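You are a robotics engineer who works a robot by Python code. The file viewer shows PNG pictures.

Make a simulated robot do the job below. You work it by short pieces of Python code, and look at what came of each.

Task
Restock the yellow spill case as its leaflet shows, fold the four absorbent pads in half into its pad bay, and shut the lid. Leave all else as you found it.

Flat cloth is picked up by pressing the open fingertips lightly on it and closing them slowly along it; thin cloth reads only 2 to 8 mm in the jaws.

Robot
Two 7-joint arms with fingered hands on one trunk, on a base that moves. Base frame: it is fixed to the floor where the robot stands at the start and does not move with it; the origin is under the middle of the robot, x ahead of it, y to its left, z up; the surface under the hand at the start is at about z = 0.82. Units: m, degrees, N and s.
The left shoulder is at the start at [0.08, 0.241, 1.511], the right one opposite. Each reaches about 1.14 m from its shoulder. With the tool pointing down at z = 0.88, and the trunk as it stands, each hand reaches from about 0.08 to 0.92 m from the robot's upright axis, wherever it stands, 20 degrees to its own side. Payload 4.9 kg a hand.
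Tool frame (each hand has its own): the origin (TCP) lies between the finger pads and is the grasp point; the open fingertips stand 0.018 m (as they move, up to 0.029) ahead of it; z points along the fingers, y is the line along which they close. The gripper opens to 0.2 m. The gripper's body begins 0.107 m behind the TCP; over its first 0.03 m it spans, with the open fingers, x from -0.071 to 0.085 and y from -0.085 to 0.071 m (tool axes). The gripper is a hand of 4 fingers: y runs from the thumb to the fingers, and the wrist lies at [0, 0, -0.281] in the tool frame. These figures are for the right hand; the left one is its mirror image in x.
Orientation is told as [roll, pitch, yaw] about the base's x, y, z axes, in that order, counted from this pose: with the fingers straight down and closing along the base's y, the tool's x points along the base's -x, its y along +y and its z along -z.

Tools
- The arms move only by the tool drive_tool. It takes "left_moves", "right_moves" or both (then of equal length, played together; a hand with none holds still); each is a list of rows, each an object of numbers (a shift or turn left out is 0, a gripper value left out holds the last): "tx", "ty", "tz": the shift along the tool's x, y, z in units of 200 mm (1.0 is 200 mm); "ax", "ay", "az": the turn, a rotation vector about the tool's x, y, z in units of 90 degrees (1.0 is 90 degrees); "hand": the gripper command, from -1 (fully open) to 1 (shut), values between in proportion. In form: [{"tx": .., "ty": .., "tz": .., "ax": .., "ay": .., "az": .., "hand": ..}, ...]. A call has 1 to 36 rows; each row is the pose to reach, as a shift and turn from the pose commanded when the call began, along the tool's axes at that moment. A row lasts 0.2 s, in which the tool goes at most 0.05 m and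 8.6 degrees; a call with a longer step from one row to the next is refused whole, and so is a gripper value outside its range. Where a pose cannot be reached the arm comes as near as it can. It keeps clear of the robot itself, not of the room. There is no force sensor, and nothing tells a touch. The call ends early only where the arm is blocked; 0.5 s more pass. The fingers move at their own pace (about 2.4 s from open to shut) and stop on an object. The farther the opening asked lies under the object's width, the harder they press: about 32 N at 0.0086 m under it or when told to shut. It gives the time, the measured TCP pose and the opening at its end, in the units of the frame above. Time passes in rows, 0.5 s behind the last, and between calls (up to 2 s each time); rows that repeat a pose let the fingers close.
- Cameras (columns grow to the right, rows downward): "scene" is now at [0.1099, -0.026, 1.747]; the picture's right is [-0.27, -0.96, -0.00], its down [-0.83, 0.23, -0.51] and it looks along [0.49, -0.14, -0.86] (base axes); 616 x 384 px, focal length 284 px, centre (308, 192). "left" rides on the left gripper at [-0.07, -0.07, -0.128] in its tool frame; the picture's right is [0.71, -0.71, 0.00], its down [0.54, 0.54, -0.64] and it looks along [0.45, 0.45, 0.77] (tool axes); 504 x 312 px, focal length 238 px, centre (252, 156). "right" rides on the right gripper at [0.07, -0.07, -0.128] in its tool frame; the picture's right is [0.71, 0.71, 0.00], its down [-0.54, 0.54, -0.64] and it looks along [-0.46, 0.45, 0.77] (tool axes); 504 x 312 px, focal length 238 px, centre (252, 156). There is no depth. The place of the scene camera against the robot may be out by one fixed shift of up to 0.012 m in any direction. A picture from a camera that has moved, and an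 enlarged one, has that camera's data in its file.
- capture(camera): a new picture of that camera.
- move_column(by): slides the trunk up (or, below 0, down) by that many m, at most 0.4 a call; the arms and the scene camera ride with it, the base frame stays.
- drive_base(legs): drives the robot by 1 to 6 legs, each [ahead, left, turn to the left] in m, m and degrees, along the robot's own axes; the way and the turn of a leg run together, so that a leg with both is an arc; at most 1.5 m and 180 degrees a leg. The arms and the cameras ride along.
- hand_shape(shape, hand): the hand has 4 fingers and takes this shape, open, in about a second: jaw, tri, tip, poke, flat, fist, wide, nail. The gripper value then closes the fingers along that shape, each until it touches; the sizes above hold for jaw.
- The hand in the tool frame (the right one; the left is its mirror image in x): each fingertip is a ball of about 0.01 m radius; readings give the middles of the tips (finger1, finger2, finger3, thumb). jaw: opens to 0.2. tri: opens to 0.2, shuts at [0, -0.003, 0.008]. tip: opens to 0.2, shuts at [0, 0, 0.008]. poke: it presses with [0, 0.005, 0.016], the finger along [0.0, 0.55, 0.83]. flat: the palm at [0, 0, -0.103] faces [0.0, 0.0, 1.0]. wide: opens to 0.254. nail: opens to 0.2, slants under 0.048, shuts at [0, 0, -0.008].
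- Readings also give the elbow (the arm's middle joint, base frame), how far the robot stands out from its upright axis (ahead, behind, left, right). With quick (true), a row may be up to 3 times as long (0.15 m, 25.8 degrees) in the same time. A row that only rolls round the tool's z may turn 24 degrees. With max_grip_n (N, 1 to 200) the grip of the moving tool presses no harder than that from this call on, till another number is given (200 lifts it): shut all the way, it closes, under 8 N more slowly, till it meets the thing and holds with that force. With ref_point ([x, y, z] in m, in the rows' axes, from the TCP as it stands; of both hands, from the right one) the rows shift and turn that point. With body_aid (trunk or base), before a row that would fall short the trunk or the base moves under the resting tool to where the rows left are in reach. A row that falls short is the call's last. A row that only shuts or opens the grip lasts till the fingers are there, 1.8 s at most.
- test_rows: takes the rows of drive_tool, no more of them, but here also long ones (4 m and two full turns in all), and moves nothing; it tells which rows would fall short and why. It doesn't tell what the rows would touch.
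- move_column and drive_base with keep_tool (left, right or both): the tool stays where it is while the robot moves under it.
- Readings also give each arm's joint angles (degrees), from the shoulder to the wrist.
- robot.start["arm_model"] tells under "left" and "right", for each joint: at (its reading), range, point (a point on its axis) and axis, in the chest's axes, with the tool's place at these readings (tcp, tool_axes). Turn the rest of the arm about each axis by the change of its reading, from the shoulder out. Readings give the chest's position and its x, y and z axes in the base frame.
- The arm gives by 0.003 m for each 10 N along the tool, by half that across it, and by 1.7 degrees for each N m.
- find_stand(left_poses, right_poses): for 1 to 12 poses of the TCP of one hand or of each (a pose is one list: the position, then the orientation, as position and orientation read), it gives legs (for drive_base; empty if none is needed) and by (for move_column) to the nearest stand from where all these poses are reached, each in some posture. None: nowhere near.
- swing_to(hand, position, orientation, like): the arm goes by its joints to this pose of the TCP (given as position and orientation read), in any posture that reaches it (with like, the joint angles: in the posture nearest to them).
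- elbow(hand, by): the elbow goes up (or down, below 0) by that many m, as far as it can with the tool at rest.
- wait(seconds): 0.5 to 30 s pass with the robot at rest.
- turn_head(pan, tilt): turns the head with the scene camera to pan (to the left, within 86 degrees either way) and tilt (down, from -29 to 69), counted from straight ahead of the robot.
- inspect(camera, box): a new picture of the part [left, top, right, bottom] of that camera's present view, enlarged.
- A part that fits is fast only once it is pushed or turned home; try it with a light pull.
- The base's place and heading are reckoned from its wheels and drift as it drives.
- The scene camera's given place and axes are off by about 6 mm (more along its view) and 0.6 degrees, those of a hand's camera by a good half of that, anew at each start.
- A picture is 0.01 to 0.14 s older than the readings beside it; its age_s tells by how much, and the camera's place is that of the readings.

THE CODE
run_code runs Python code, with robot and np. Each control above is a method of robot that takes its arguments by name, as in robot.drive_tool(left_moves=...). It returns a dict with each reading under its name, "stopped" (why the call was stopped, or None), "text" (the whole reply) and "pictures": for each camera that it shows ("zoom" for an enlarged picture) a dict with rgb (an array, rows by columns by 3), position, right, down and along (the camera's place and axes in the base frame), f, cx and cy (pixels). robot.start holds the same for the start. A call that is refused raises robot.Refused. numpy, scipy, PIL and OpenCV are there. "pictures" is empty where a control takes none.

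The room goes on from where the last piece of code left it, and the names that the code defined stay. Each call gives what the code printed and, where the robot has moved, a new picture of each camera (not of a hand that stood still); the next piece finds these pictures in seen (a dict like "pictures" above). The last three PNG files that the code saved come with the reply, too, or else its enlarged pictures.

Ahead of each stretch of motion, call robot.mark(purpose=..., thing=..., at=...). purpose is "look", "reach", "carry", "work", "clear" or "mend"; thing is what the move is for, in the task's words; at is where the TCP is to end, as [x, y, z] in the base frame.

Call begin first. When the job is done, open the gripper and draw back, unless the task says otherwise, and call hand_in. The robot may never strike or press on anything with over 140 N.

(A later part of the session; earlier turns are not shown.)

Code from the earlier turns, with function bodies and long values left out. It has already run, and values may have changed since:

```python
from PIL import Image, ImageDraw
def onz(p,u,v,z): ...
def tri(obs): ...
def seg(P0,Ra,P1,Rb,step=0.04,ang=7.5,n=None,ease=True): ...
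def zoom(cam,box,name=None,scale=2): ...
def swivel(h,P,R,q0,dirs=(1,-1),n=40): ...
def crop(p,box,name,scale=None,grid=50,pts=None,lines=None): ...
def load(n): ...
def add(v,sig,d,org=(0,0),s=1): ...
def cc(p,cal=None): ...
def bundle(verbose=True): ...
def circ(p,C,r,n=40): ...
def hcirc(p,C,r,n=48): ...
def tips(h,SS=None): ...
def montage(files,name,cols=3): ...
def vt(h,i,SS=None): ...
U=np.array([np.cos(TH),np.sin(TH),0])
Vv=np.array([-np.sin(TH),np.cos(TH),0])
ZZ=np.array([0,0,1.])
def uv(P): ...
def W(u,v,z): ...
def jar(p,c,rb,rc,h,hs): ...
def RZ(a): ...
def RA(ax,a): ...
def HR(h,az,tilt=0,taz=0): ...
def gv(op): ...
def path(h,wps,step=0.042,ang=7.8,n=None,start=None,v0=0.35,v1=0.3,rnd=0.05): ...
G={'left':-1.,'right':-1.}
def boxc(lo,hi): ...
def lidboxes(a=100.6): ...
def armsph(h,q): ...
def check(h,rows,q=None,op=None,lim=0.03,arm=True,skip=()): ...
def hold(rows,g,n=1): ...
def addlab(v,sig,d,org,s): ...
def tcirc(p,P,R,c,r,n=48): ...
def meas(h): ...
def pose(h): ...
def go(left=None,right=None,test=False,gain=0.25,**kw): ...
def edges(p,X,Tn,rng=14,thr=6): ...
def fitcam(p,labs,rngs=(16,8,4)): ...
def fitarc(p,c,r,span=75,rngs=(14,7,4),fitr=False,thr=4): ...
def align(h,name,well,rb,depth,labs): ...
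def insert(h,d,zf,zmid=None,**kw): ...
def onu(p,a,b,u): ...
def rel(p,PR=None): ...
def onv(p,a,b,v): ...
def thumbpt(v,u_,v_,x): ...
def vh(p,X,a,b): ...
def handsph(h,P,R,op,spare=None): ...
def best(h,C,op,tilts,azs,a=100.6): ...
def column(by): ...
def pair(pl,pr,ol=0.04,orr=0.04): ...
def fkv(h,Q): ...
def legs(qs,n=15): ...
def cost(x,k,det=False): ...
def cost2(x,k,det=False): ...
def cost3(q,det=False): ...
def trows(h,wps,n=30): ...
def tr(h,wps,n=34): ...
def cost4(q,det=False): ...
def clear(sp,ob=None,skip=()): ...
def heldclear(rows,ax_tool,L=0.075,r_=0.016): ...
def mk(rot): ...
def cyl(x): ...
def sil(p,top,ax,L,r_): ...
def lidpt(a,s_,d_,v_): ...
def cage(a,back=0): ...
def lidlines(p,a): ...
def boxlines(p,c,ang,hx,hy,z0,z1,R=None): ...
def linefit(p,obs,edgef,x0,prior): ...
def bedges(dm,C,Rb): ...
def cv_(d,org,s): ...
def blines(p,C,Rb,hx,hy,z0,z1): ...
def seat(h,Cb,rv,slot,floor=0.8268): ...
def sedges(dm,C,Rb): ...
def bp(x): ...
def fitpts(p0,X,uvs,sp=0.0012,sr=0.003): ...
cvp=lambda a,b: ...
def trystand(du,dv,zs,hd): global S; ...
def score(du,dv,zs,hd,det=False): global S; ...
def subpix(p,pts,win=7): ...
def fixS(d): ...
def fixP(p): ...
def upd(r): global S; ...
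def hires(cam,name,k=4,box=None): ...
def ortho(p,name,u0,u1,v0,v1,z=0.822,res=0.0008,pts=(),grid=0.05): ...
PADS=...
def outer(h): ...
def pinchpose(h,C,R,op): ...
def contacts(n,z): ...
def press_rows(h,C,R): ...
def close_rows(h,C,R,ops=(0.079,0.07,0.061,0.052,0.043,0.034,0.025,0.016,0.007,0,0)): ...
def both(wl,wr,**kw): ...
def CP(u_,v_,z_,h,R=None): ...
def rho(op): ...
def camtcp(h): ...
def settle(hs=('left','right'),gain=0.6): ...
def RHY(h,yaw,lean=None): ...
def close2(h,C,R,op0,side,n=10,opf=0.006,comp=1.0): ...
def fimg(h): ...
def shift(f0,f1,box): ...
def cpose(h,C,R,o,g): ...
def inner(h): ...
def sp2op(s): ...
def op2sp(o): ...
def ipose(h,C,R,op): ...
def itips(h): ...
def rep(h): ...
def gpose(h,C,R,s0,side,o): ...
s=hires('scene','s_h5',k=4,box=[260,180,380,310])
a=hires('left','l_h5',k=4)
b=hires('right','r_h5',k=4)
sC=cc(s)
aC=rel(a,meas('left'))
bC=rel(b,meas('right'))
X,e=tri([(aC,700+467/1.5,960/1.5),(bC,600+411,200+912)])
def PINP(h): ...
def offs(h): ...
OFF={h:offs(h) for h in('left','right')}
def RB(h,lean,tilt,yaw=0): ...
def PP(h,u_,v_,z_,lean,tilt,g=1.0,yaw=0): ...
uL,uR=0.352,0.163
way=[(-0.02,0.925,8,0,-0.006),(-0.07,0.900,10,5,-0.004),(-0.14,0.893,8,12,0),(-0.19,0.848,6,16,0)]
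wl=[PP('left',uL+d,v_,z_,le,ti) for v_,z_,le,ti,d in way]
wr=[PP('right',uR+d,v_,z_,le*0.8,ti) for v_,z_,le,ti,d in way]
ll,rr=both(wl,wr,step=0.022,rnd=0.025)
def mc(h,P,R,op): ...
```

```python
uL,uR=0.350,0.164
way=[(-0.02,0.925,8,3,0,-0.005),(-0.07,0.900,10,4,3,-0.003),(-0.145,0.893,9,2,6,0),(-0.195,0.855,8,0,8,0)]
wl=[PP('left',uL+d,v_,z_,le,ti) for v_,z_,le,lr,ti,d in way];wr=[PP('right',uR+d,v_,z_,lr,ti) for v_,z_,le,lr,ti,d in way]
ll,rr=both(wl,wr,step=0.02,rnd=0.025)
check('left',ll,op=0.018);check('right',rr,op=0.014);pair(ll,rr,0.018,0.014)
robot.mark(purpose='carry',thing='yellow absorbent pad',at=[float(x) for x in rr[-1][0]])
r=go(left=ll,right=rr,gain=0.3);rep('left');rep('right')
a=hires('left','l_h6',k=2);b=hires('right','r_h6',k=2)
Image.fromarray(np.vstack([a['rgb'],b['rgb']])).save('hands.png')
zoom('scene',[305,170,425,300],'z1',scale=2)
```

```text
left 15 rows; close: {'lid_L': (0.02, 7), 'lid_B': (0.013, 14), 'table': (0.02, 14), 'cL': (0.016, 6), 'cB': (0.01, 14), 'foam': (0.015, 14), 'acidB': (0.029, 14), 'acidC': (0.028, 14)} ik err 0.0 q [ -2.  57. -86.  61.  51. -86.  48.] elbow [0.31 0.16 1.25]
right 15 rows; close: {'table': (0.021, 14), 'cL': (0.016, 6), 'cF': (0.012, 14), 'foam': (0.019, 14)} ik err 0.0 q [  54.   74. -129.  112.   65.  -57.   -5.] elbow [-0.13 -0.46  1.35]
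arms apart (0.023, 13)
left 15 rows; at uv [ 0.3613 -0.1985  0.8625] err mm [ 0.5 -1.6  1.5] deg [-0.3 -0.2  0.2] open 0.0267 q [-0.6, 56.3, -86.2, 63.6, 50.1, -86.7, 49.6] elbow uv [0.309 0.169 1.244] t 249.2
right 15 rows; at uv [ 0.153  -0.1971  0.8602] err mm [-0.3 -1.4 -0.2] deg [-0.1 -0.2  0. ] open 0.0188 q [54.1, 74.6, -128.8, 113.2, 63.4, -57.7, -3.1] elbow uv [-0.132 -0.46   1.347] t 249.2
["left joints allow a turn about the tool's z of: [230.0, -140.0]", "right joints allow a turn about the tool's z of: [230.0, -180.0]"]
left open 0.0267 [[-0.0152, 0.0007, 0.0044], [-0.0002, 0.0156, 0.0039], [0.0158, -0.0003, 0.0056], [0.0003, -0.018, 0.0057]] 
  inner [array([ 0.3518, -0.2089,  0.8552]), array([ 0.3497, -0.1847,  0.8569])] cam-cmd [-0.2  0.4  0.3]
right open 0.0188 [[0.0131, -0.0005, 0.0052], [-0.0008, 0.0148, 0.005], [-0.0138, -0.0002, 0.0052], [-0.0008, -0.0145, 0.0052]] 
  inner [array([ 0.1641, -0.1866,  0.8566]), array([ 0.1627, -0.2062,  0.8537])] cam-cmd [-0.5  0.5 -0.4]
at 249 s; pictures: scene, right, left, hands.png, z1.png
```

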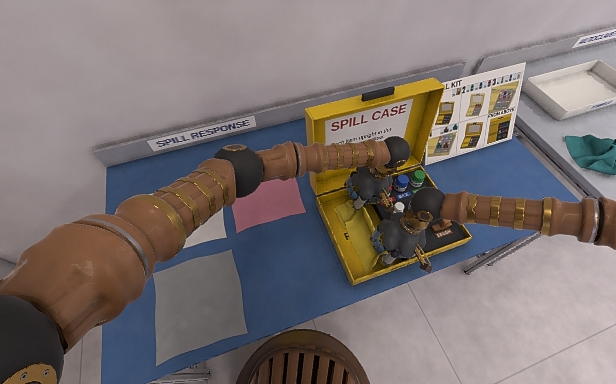

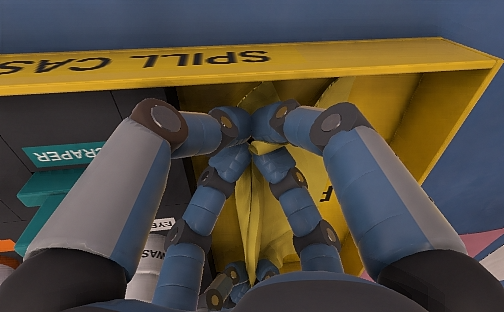

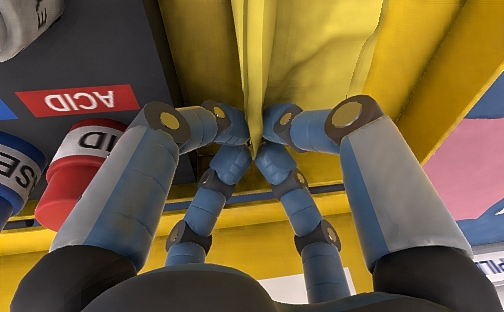

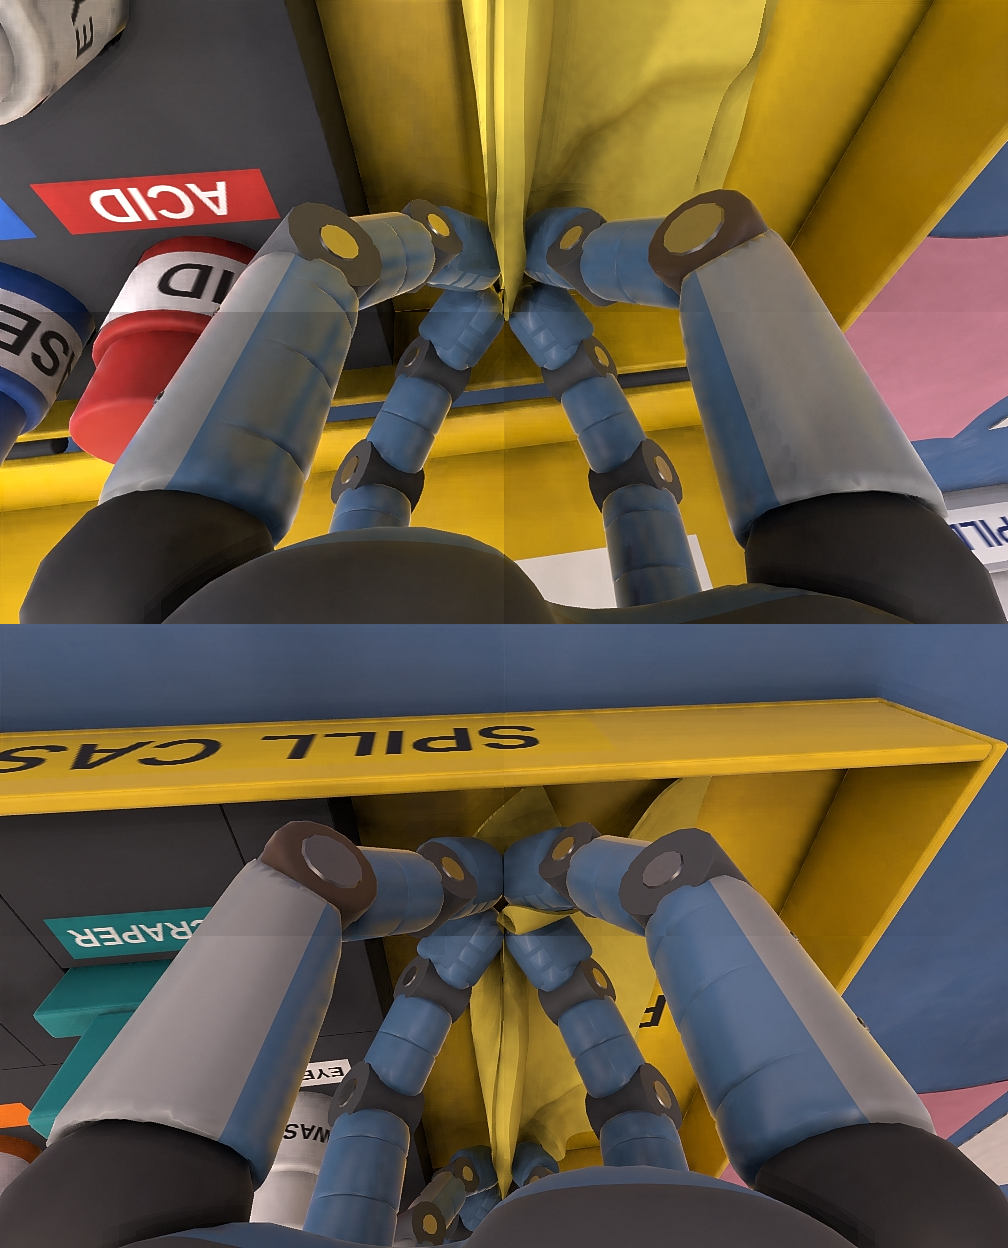

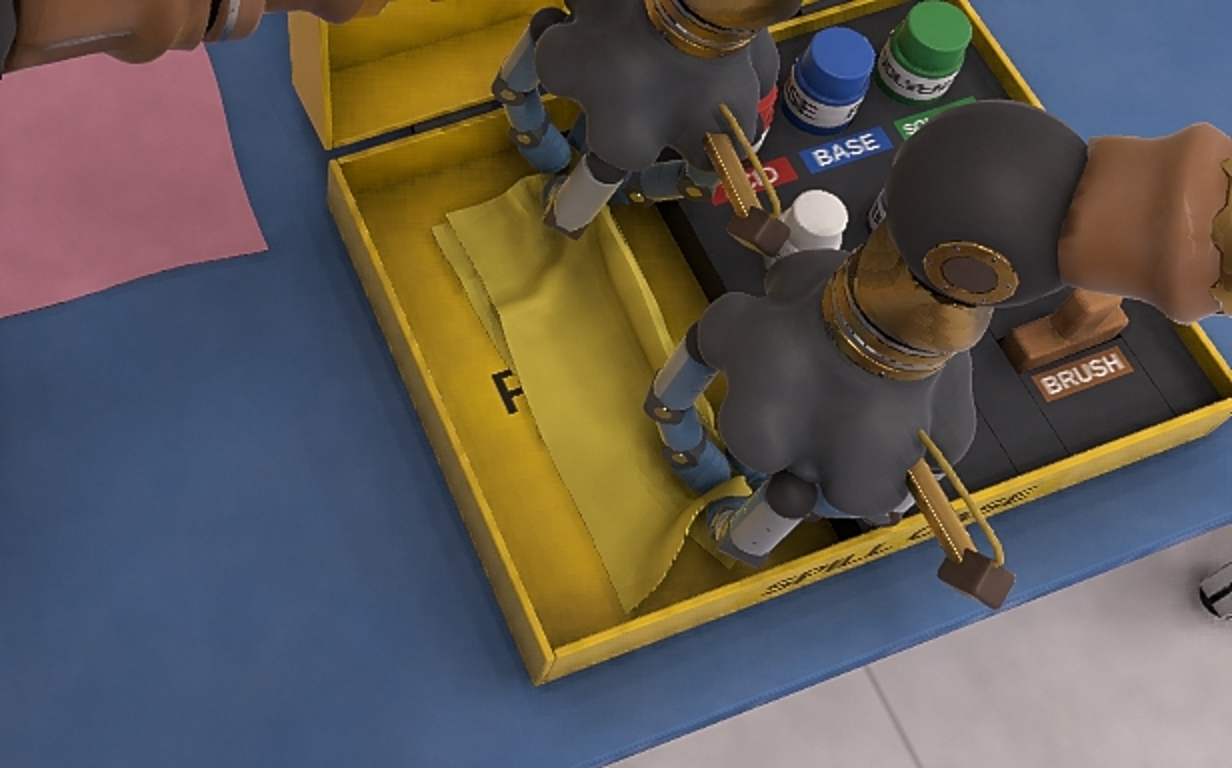

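```python
b=hires('right','r_h6',k=4);s=hires('scene','s_h6',k=6,box=[335,190,400,290])
Image.fromarray(b['rgb']).crop((650,250,1550,1150)).resize((1200,1200),Image.BICUBIC).save('rh.png')
zoom('scene',[355,245,400,285],'z1',scale=1.8)
_=ortho(cc(s),'or',0.08,0.42,-0.28,-0.03,z=0.828,res=0.0003,grid=0.02)
```

```text
at 249 s; pictures: rh.png, z1.png, or.png
```

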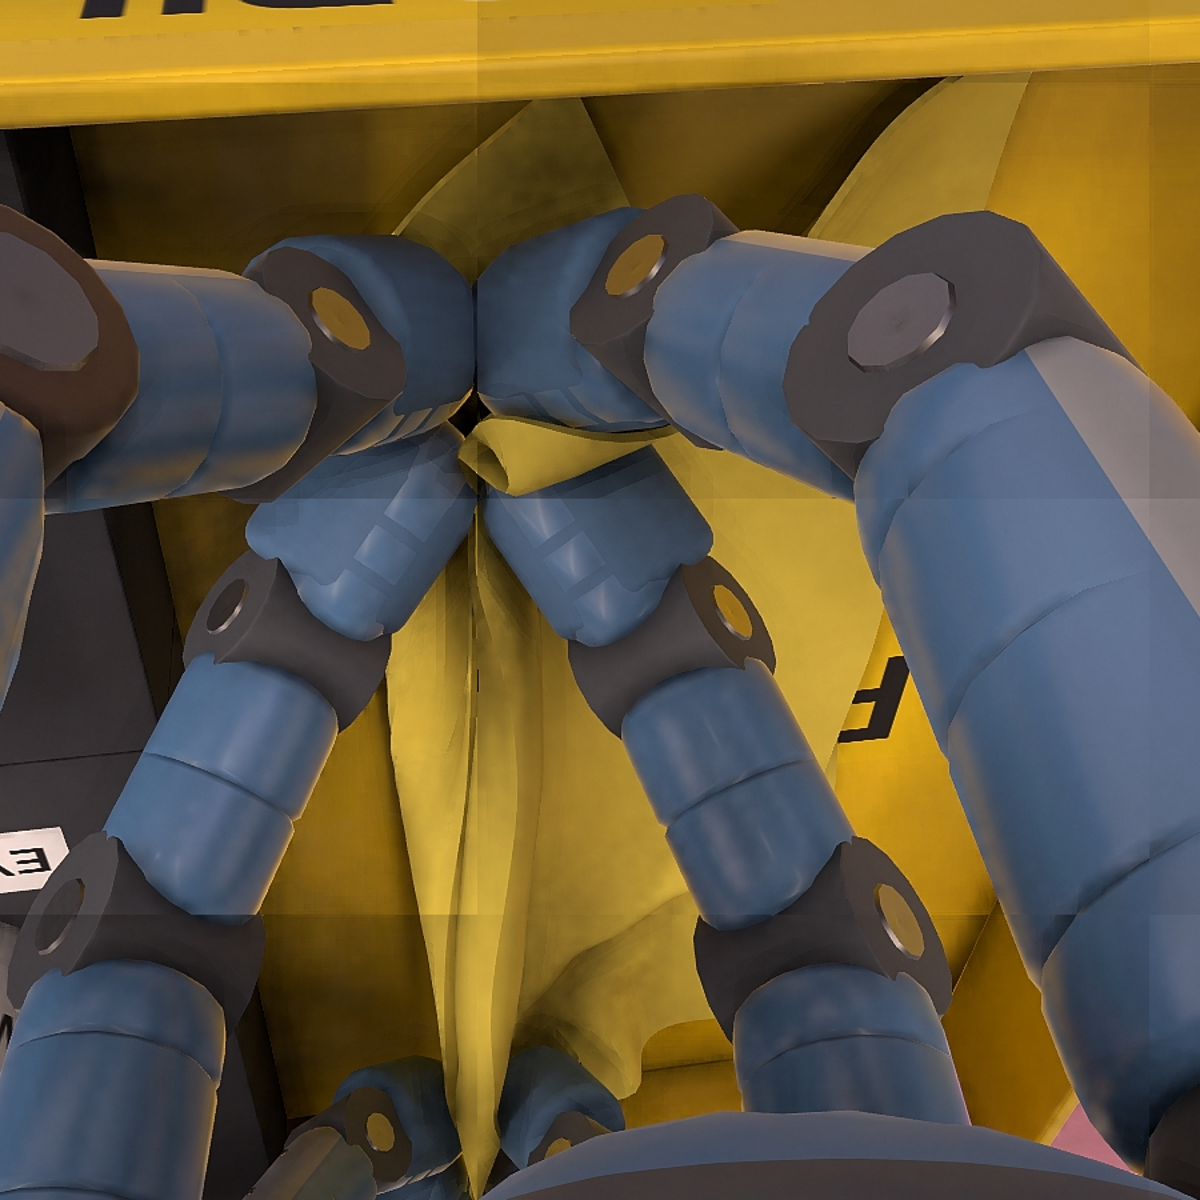

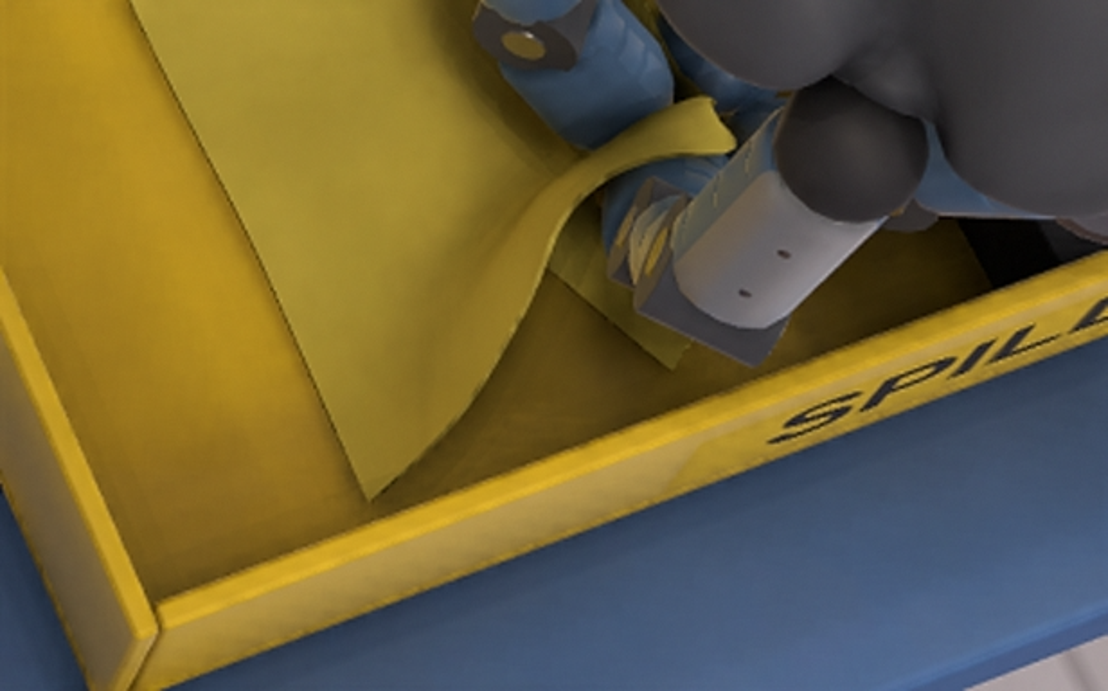

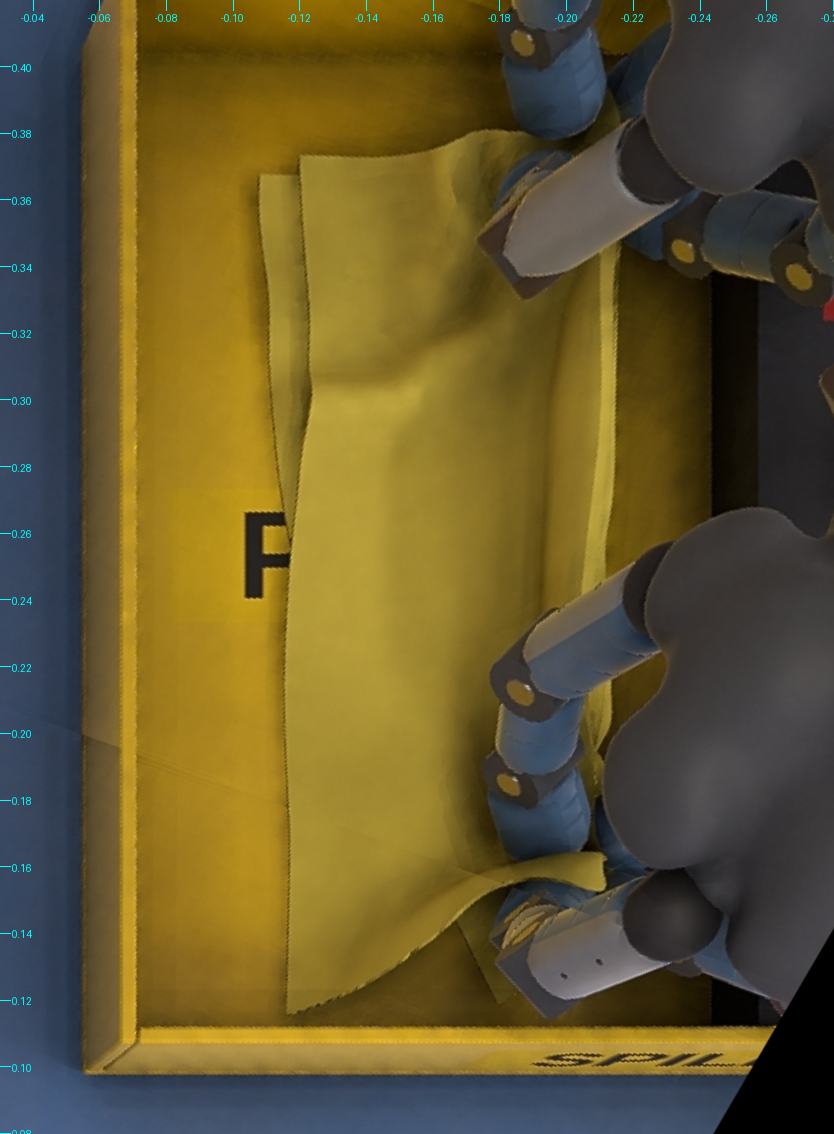

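```python
uL,uR=0.353,0.166
way=[(-0.16,0.915,9,2,6,0),(-0.10,0.975,10,4,3,-0.004),(0.025,0.965,8,3,0,-0.005),(0.025,0.915,8,3,0,-0.005),(-0.07,0.892,10,3,6,-0.003),(-0.118,0.858,9,0,9,0),(-0.205,0.853,8,0,8,0)]
wl=[PP('left',uL+d,v_,z_,le,ti) for v_,z_,le,lr,ti,d in way];wr=[PP('right',uR+d,v_,z_,lr,ti) for v_,z_,le,lr,ti,d in way]
ll,rr=both(wl,wr,step=0.024,rnd=0.014)
check('left',ll,op=0.018);check('right',rr,op=0.014);pair(ll,rr,0.018,0.014)
print([uv(x[0]+x[1]@OFF['right'])[1:].round(3).tolist() for x in rr])
go(left=ll,right=rr,test=True)
```

```text
left 25 rows; close: {'lid_L': (0.014, 18), 'lid_B': (0.01, 24), 'table': (0.018, 24), 'cL': (0.004, 18), 'cB': (0.006, 24), 'foam': (0.006, 24), 'acidB': (0.019, 24), 'acidC': (0.022, 24)} ik err 0.0 q [ -4.  57. -85.  58.  52. -85.  48.] elbow [0.3  0.15 1.25]
right 25 rows; close: {'table': (0.019, 24), 'cL': (0.005, 18), 'cF': (0.013, 24), 'foam': (0.009, 24)} ik err 0.0 q [  53.   77. -130.  111.   67.  -54.   -4.] elbow [-0.12 -0.46  1.36]
arms apart (0.023, 19)
[[-0.189, 0.866], [-0.179, 0.884], [-0.166, 0.904], [-0.152, 0.923], [-0.135, 0.94], [-0.118, 0.957], [-0.1, 0.972], [-0.076, 0.973], [-0.053, 0.971], [-0.029, 0.969], [-0.005, 0.967], [0.018, 0.964], [0.025, 0.943], [0.022, 0.919], [0.001, 0.909], [-0.022, 0.904], [-0.045, 0.898], [-0.067, 0.892], [-0.088, 0.879], [-0.107, 0.866], [-0.129, 0.857], [-0.153, 0.856], [-0.176, 0.855], [-0.194, 0.854], [-0.205, 0.853]]
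25 rows: every row is in reach
left fingertips at the last pose, as now bent (base frame): [[0.383, -0.159, 0.853], [0.403, -0.155, 0.856], [0.4, -0.134, 0.857], [0.376, -0.136, 0.855]]
right fingertips at the last pose, as now bent (base frame): [[0.173, -0.172, 0.854], [0.194, -0.167, 0.854], [0.195, -0.187, 0.852], [0.176, -0.19, 0.852]]
at 249 s; pictures: scene
```

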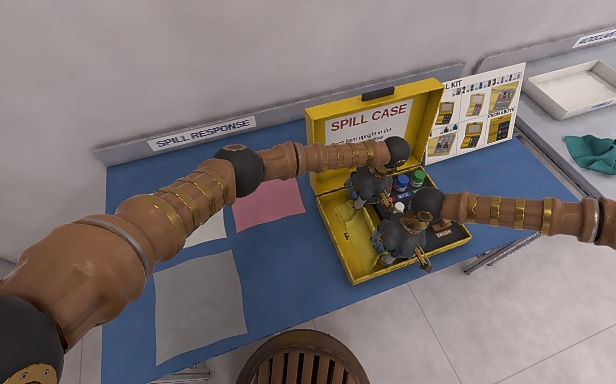

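```python
way=[(-0.16,0.915,9,2,6,0),(-0.10,0.975,10,4,3,-0.004),(0.025,0.965,8,3,0,-0.005),(0.025,0.915,8,3,0,-0.005),(-0.075,0.895,10,3,6,-0.003),(-0.122,0.858,9,0,9,0),(-0.20,0.853,8,0,8,0)]
wl=[PP('left',uL+d,v_,z_,le,ti) for v_,z_,le,lr,ti,d in way];wr=[PP('right',uR+d,v_,z_,lr,ti) for v_,z_,le,lr,ti,d in way]
ll,rr=both(wl,wr,step=0.021,rnd=0.014)
check('left',ll,op=0.018);check('right',rr,op=0.014)
robot.mark(purpose='mend',thing='yellow absorbent pad',at=[float(x) for x in rr[-1][0]])
r=go(left=ll,right=rr,gain=0.3);rep('left');rep('right')
def bayview(name):
    s=hires('scene',name,k=6,box=[325,180,400,290]);ortho(cc(s),'or',0.08,0.42,-0.28,-0.03,z=0.83,res=0.0003,grid=0.02)
bayview('s_h7')
b=hires('right','r_h7',k=4)
Image.fromarray(b['rgb']).crop((650,250,1550,1150)).save('rh.png')
```

```text
left 29 rows; close: {'lid_L': (0.014, 22), 'lid_B': (0.01, 28), 'table': (0.018, 28), 'cL': (0.007, 21), 'cB': (0.006, 28), 'foam': (0.01, 28), 'acidB': (0.023, 28), 'acidC': (0.025, 28)} ik err 0.0 q [ -3.  57. -86.  59.  51. -85.  48.] elbow [0.3  0.16 1.25]
right 29 rows; close: {'table': (0.019, 28), 'cL': (0.007, 21), 'cF': (0.013, 28), 'foam': (0.013, 28)} ik err 0.0 q [  52.   77. -130.  112.   66.  -54.   -4.] elbow [-0.11 -0.46  1.36]
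left 29 rows; at uv [ 0.3642 -0.2014  0.8599] err mm [0.4 0.5 0.9] deg [ 0.2 -0.1  0.2] open 0.0266 q [-1.8, 56.2, -85.2, 61.6, 49.8, -86.7, 48.4] elbow uv [0.307 0.166 1.248] t 255.5
right 29 rows; at uv [ 0.1549 -0.1998  0.8583] err mm [-0.4  0.9 -0.1] deg [ 0.2 -0.2 -0.1] open 0.0 q [52.5, 77.0, -130.6, 112.7, 65.0, -54.3, -2.3] elbow uv [-0.115 -0.462  1.365] t 255.5
["left joints allow a turn about the tool's z of: [220.0, -140.0]", "right joints allow a turn about the tool's z of: [230.0, -180.0]"]
left open 0.0266 [[-0.0152, 0.0007, 0.0044], [-0.0002, 0.0156, 0.0039], [0.0153, 0.0003, 0.0044], [0.0003, -0.018, 0.0057]] 
  inner [array([ 0.3547, -0.2117,  0.8526]), array([ 0.3525, -0.1876,  0.8544])] cam-cmd [0.5 2.  0.1]
right open 0.0 [[0.011, -0.0015, 0.0138], [0.0006, 0.015, 0.0123], [-0.0106, -0.0001, 0.0125], [0.0002, -0.0083, 0.0102]] 
  inner [array([ 0.1651, -0.1872,  0.8477]), array([ 0.1624, -0.2056,  0.8449])] cam-cmd [-0.6 -0.8  0.6]
at 256 s; pictures: scene, right, left, or.png, rh.png
```

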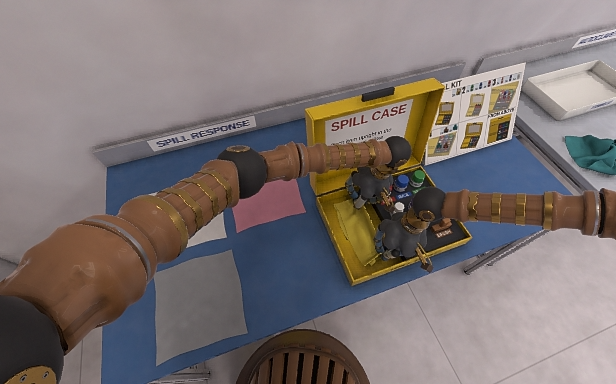

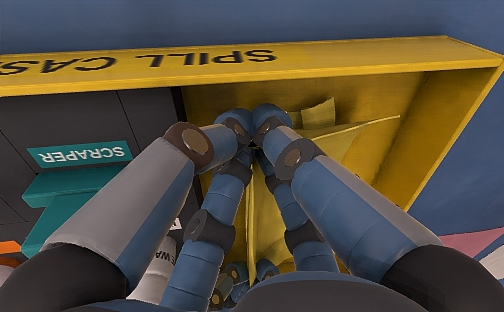

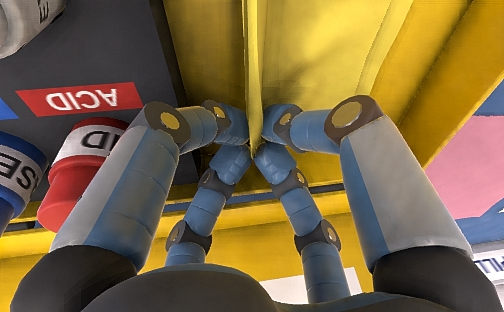

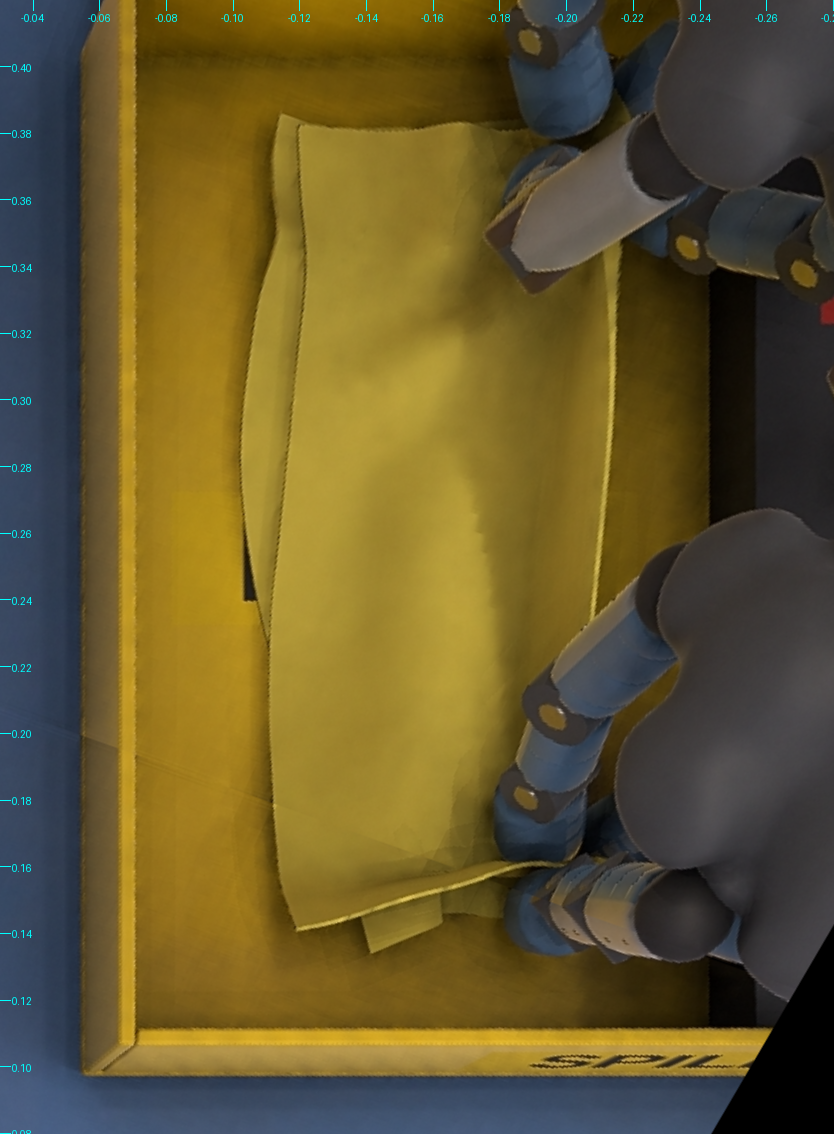

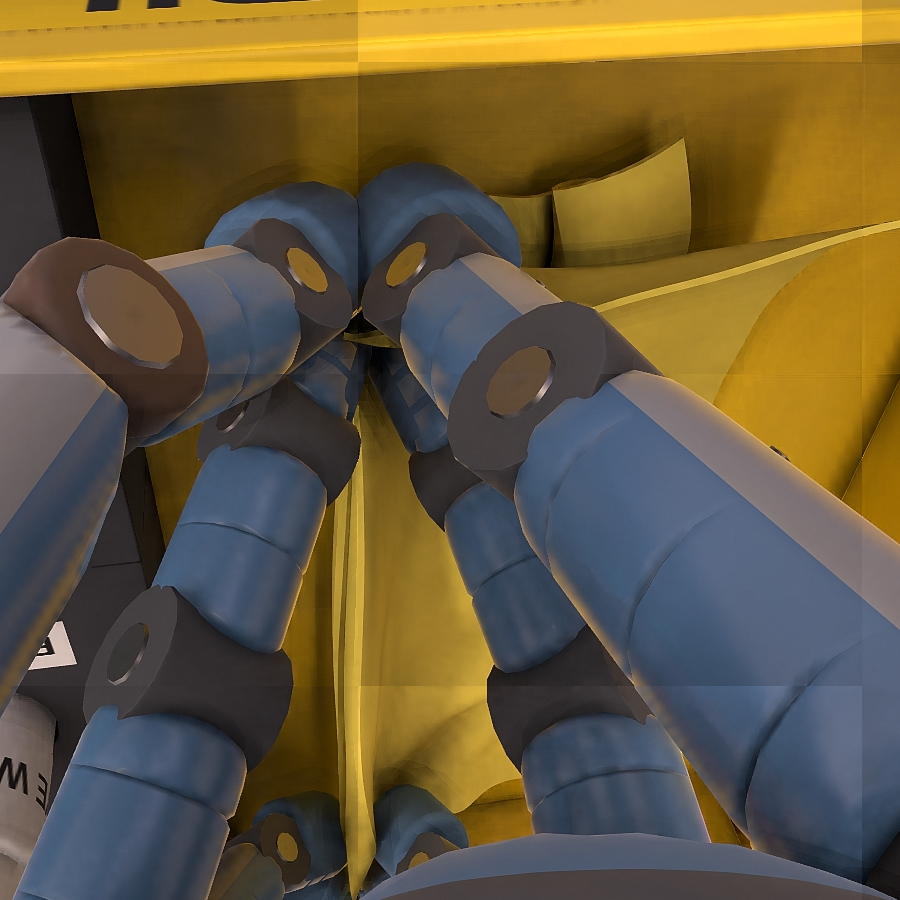

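```python
def release(op=0.05,din=0.008,up=0.07):
    out={}
    for h,sg in(('left',-1),('right',1)):
        P,R=pose(h)
        rows=[(P+U*sg*din*t+ZZ*0.003*t,R,gv(op)) for t in(0.3,0.7,1.0)]
        P1=rows[-1][0];g0=G[h];G[h]=gv(op)
        rows+=path(h,[(P1+ZZ*up*0.6,R,gv(op)),(P1+ZZ*up+Vv*0.015-U*sg*din,R,gv(op))],start=(P1,R),step=0.022,n=5);G[h]=g0
        out[h]=rows
    return out['left'],out['right']
ll,rr=release()
check('left',ll[2:],op=0.05);check('right',rr[2:],op=0.05);pair(ll,rr,0.05,0.05)
robot.mark(purpose='clear',thing='yellow absorbent pad',at=[float(x) for x in rr[-1][0]])
r=go(left=ll,right=rr,gain=0.3)
bayview('s_h8')
a=hires('left','l_h8',k=2);b=hires('right','r_h8',k=2)
Image.fromarray(np.vstack([a['rgb'],b['rgb']])).save('hands.png')
```

```text
left 6 rows; close: {'lid_B': (0.008, 0), 'table': (0.018, 0), 'cB': (0.004, 0), 'foam': (0.001, 0), 'acidB': (0.023, 0), 'acidC': (0.022, 0), 'eyeB': (0.015, 0), 'eyeC': (0.017, 0)} ik err 0.0 q [  3.  59. -84.  72.  52. -94.  51.] elbow [0.34 0.19 1.26]
right 6 rows; close: {'table': (0.02, 0), 'cF': (0.009, 0), 'foam': (0.004, 0), 'eyeB': (0.029, 0)} ik err 0.0 q [  53.   82. -126.  120.   69.  -58.    0.] elbow [-0.11 -0.47  1.41]
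arms apart (0.011, 2)
left 8 rows; at uv [ 0.364  -0.1875  0.9329] err mm [ 0.1 -0.8  0.7] deg [-0.2  0.  -0.2] open 0.0498 q [3.7, 58.9, -84.8, 73.5, 51.6, -94.5, 51.4] elbow uv [0.334 0.187 1.263] t 258.0
right 8 rows; at uv [ 0.1554 -0.1862  0.9309] err mm [ 0.2 -0.8 -0.5] deg [0.  0.1 0.2] open 0.0504 q [52.6, 82.5, -126.0, 120.6, 68.8, -58.4, 1.2] elbow uv [-0.113 -0.473  1.408] t 258.0
["left joints allow a turn about the tool's z of: [230.0, -150.0]", "right joints allow a turn about the tool's z of: [210.0, -180.0]"]
at 258 s; pictures: scene, right, left, or.png, hands.png
```

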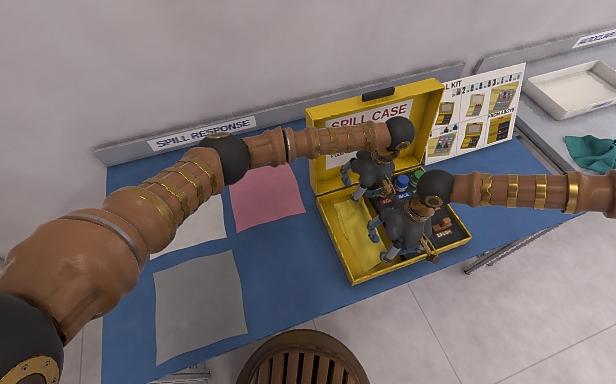

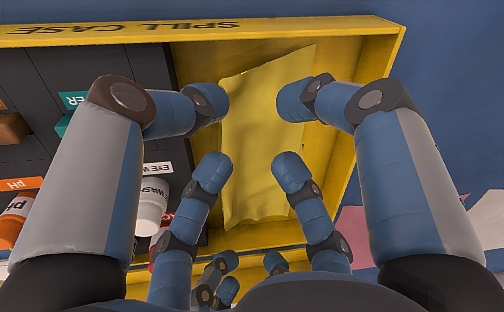

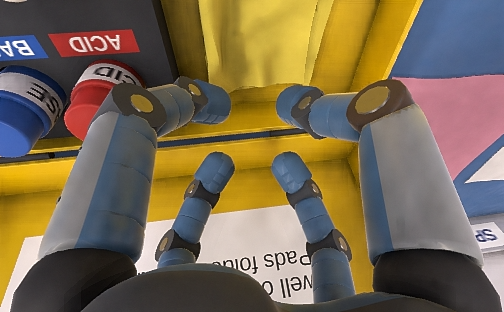

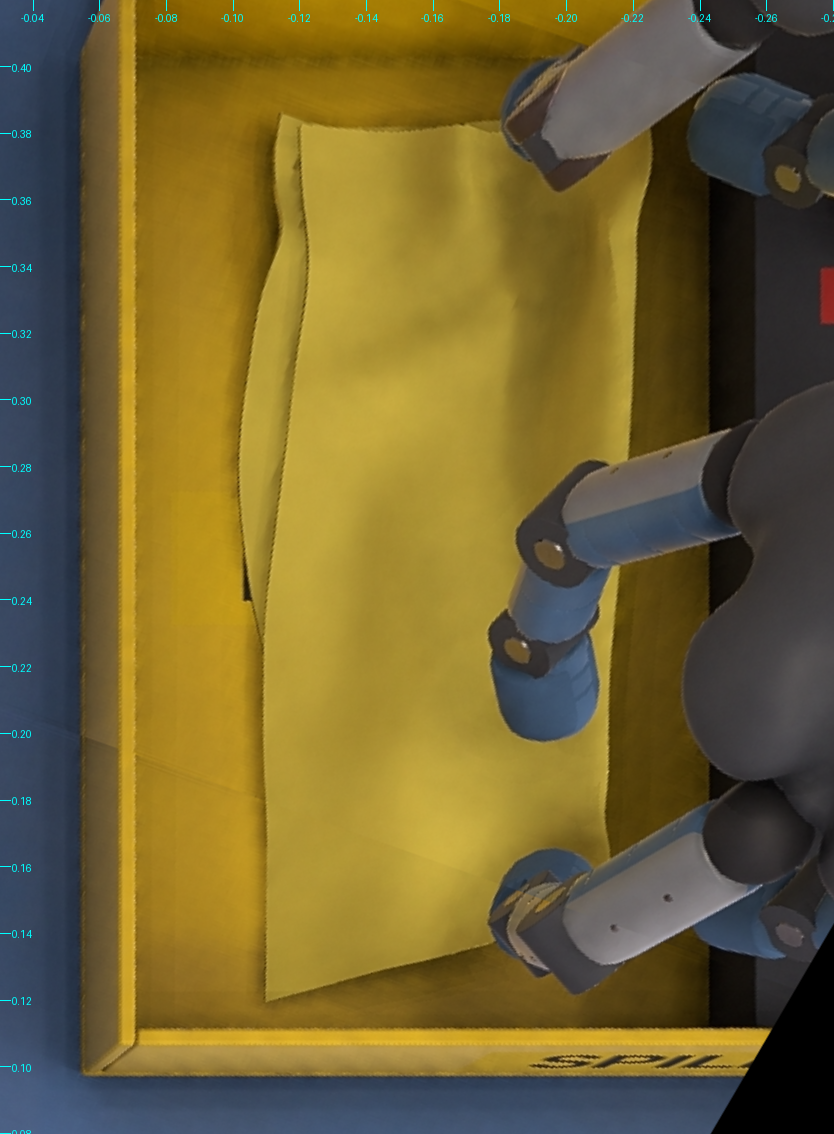

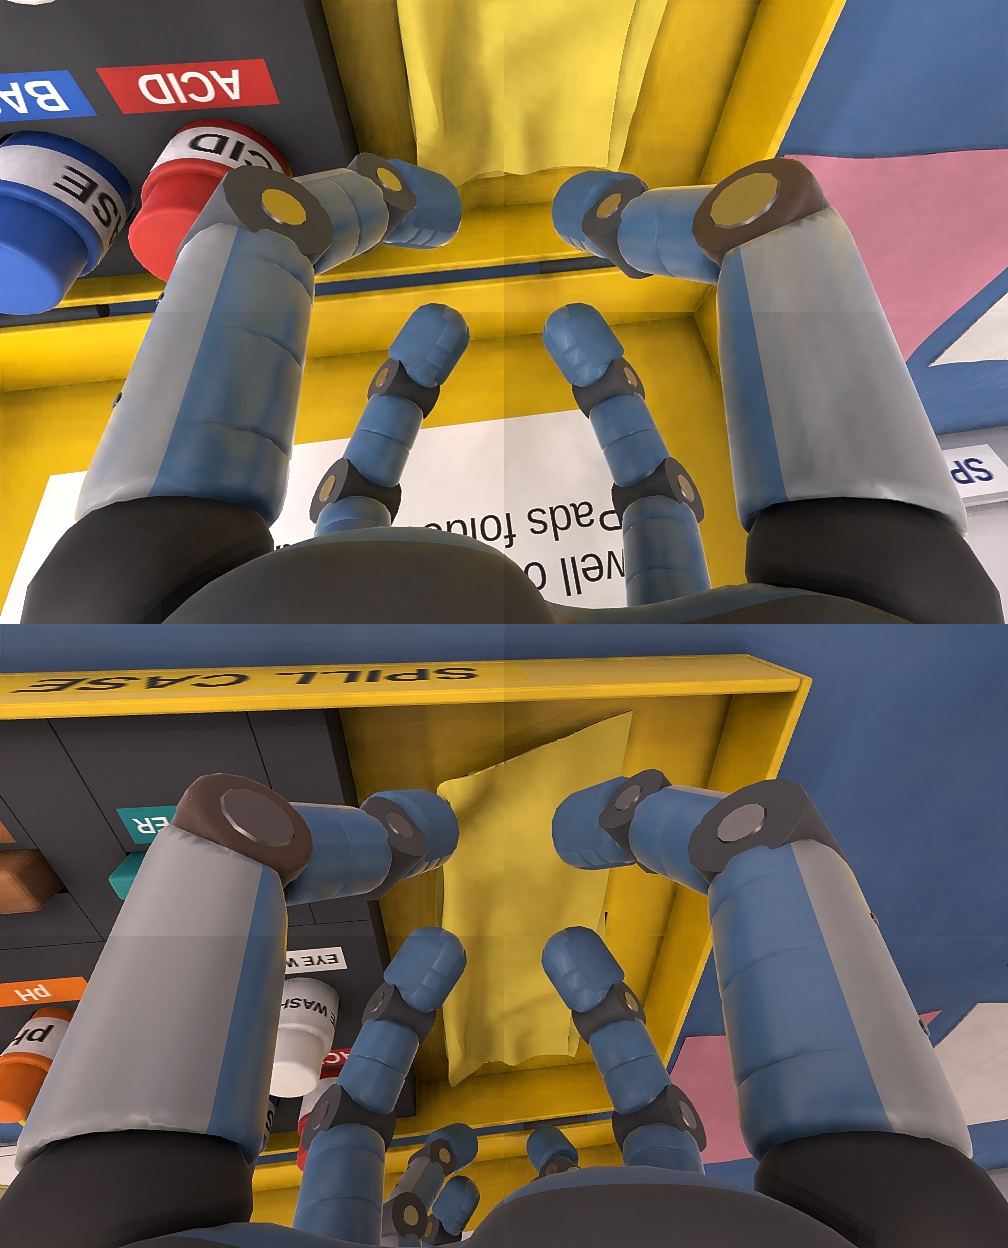

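```python
S0=0.10;O0=sp2op(S0);INS2=0.022;ZT=0.8316
def padgeo(n):
    a,b=[np.array(x) for x in PADS[n]];d=(b-a)/np.linalg.norm(b-a);yaw=np.degrees(np.arctan2(d[1],d[0]))
    side=-(np.cos(np.radians(yaw))*Vv-np.sin(np.radians(yaw))*U)
    return dict(right=(W(*(a+d*INS2),ZT),RHY('right',yaw,-2.5)),left=(W(*(b-d*INS2),ZT),RHY('left',yaw,-3.0))),side
def sweep(h,C,R,side,oa,ob,n): return [(gpose(h,C,R,S0,side,o),R,gv(o)) for o in np.linspace(oa,ob,n+1)[1:]]
def approach(n,zh=0.945):
    geo,side=padgeo(n);w={}
    for h in geo:
        C,R=geo[h];P=ipose(h,C,R,O0);P0,R0=pose(h)
        w[h]=[(np.r_[(P0+0.13*Vv)[:2],zh],None,gv(0.06)),(np.r_[(P-0.03*Vv)[:2],0.90],R,gv(O0)),(P+0.008*ZZ,R,gv(O0))]
    return both(w['left'],w['right'],step=0.042,rnd=0.04)
for n in('grey','pink','white'):
    print('==',n);geo,side=padgeo(n)
    ll,rr=approach(n)
    ll=ll+sweep('left',*geo['left'],side,O0,0.015,3);rr=rr+sweep('right',*geo['right'],side,O0,0.015,3)
    check('left',ll,lim=0.02);check('right',rr,lim=0.02);pair(ll,rr,0.06,0.06)
    go(left=ll,right=rr,test=True)
```

```text
== grey
left 20 rows; close: {'lid_L': (0.006, 5), 'table': (0.002, 19)} ik err 0.0 q [  91.   65. -133.  122.   40.  -72.   30.] elbow [0.2  0.72 1.27]
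right 20 rows; close: {'table': (0.002, 19)} ik err 0.0 q [ -20.   50. -104.   96.   51.  -83.   52.] elbow [ 0.12 -0.05  1.2 ]
arms apart (0.022, 2)
20 rows: every row is in reach
left fingertips at the last pose, as now bent (base frame): [[0.255, 0.375, 0.831], [0.304, 0.381, 0.834], [0.297, 0.43, 0.834], [0.248, 0.424, 0.831]]
right fingertips at the last pose, as now bent (base frame): [[0.006, 0.391, 0.832], [0.055, 0.397, 0.83], [0.062, 0.348, 0.83], [0.013, 0.342, 0.832]]
== pink
left 17 rows; close: {'lid_top': (-0.013, 6), 'lid_L': (-0.021, 5), 'lid_F': (-0.014, 6), 'table': (0.002, 16), 'arm-lid_top': (0.01, 7), 'arm-lid_L': (-0.011, 6), 'arm-lid_F': (-0.011, 6)} ik err 0.0 q [ 32.  57. -87.  57.  58. -73.  10.] elbow [0.38 0.37 1.25]
right 17 rows; close: {'table': (0.002, 16)} ik err 0.0 q [  -0.   66. -108.   71.   74.  -68.    7.] elbow [ 0.16 -0.19  1.3 ]
arms apart (0.017, 2)
17 rows: every row is in reach
left fingertips at the last pose, as now bent (base frame): [[0.608, 0.142, 0.831], [0.657, 0.149, 0.834], [0.65, 0.198, 0.834], [0.601, 0.191, 0.831]]
right fingertips at the last pose, as now bent (base frame): [[0.36, 0.159, 0.832], [0.409, 0.165, 0.83], [0.415, 0.116, 0.83], [0.366, 0.11, 0.833]]
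== white
left 22 rows; close: {'lid_top': (0.004, 5), 'lid_L': (-0.014, 4), 'table': (0.002, 21)} ik err 0.0 q [  67.   59. -100.   75.   59.  -72.   -3.] elbow [0.32 0.59 1.25]
right 22 rows; close: {'table': (0.002, 21)} ik err 0.0 q [-40.  64. -93.  37.  78. -69.   9.] elbow [0.16 0.08 1.29]
arms apart (0.021, 2)
22 rows: every row is in reach
left fingertips at the last pose, as now bent (base frame): [[0.562, 0.424, 0.831], [0.611, 0.431, 0.834], [0.604, 0.48, 0.834], [0.555, 0.473, 0.831]]
right fingertips at the last pose, as now bent (base frame): [[0.313, 0.441, 0.832], [0.362, 0.448, 0.83], [0.369, 0.398, 0.83], [0.32, 0.392, 0.832]]
at 258 s; pictures: scene
```

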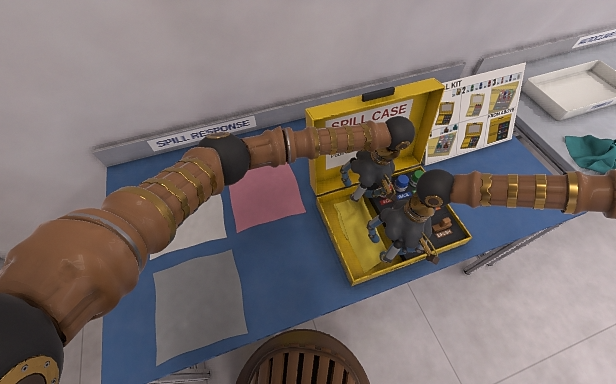

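```python
def approach(n,zh=0.94,hov=0.012):
    geo,side=padgeo(n);w={}
    for h in geo:
        C,R=geo[h];P=ipose(h,C,R,O0);P0,R0=pose(h);p0=uv(P0);p1=uv(P)
        w[h]=[(W(p0[0]-0.008,0.04,zh),None,gv(0.05)),(W(p1[0],p1[1]-(0.03 if p1[1]>0.2 else 0),0.89),R,gv(O0)),(P+hov*ZZ,R,gv(O0))]
    return both(w['left'],w['right'],step=0.042,rnd=0.04)
geo,side=padgeo('grey');ll,rr=approach('grey')
check('left',ll,lim=0.025);check('right',rr,lim=0.025);pair(ll,rr,0.06,0.06)
robot.mark(purpose='reach',thing='grey absorbent pad',at=[float(x) for x in ipose('right',*geo['right'],O0)])
r=go(left=ll,right=rr,gain=0,max_grip_n=3)
settle();rep('left');rep('right')
def endviews(tag,n):
    a_,b_=PADS[n]
    for h,e in(('left',b_),('right',a_)):
        p=hires(h,h[0]+'_'+tag,k=2)
        ortho(rel(p,meas(h)),'o'+h,e[0]-0.07,e[0]+0.07,e[1]-0.16,e[1]+0.16,res=0.0003,grid=0.02,pts=[e]+[tuple(uv(t)[:2]) for t in itips(h)])
    montage(['oleft','oright'],'or',cols=1)
endviews('i0','grey')
```

```text
left 17 rows; close: {'lid_L': (0.013, 2), 'table': (0.014, 16)} ik err 0.0 q [  92.   69. -130.  120.   46.  -68.   26.] elbow [0.21 0.74 1.31]
right 17 rows; close: {'table': (0.014, 16)} ik err 0.0 q [ -26.   49. -101.   96.   51.  -85.   57.] elbow [ 0.11 -0.01  1.19]
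arms apart (0.021, 4)
left 17 rows; at uv [0.3774 0.393  0.8532] err mm [-0.1  2.2 -1. ] deg [ 0.4  0.  -0.2] open 0.1213 q [92.6, 68.1, -129.9, 119.7, 45.6, -69.8, 24.5] elbow uv [0.2   0.736 1.299] t 262.6
right 17 rows; at uv [0.0591 0.3994 0.8504] err mm [-0.3  0.1 -3.4] deg [0.2 0.3 0.2] open 0.1216 q [-25.8, 48.8, -100.7, 96.1, 50.3, -85.2, 56.1] elbow uv [ 0.114 -0.013  1.189] t 262.6
["left joints allow a turn about the tool's z of: [220.0, -160.0]", "right joints allow a turn about the tool's z of: [140.0, -250.0]"]
left cam-cmd [ 0.4  3.1 -1.7] read-cmd [-0.1  2.2 -1. ]
right cam-cmd [ 1.8 -1.6 -1.3] read-cmd [-0.3  0.1 -3.4]
left open 0.1213 [[-0.0706, -0.0003, 0.0087], [-0.0001, 0.0707, 0.0075], [0.0698, 0.0, 0.0095], [0.0002, -0.0696, 0.0085]] 
  inner [array([0.3263, 0.3449, 0.8415]), array([0.3304, 0.4438, 0.8424])] cam-cmd [ 0.3  1.5 -0.9]
right open 0.1216 [[0.0707, 0.0002, 0.0078], [-0.0002, 0.0711, 0.0087], [-0.0701, -0.0009, 0.0081], [0.0006, -0.0696, 0.0084]] 
  inner [array([0.1101, 0.4484, 0.8395]), array([0.1064, 0.3481, 0.8398])] cam-cmd [ 1.4 -1.2  0.1]
at 263 s; pictures: scene, right, left, or.png
```

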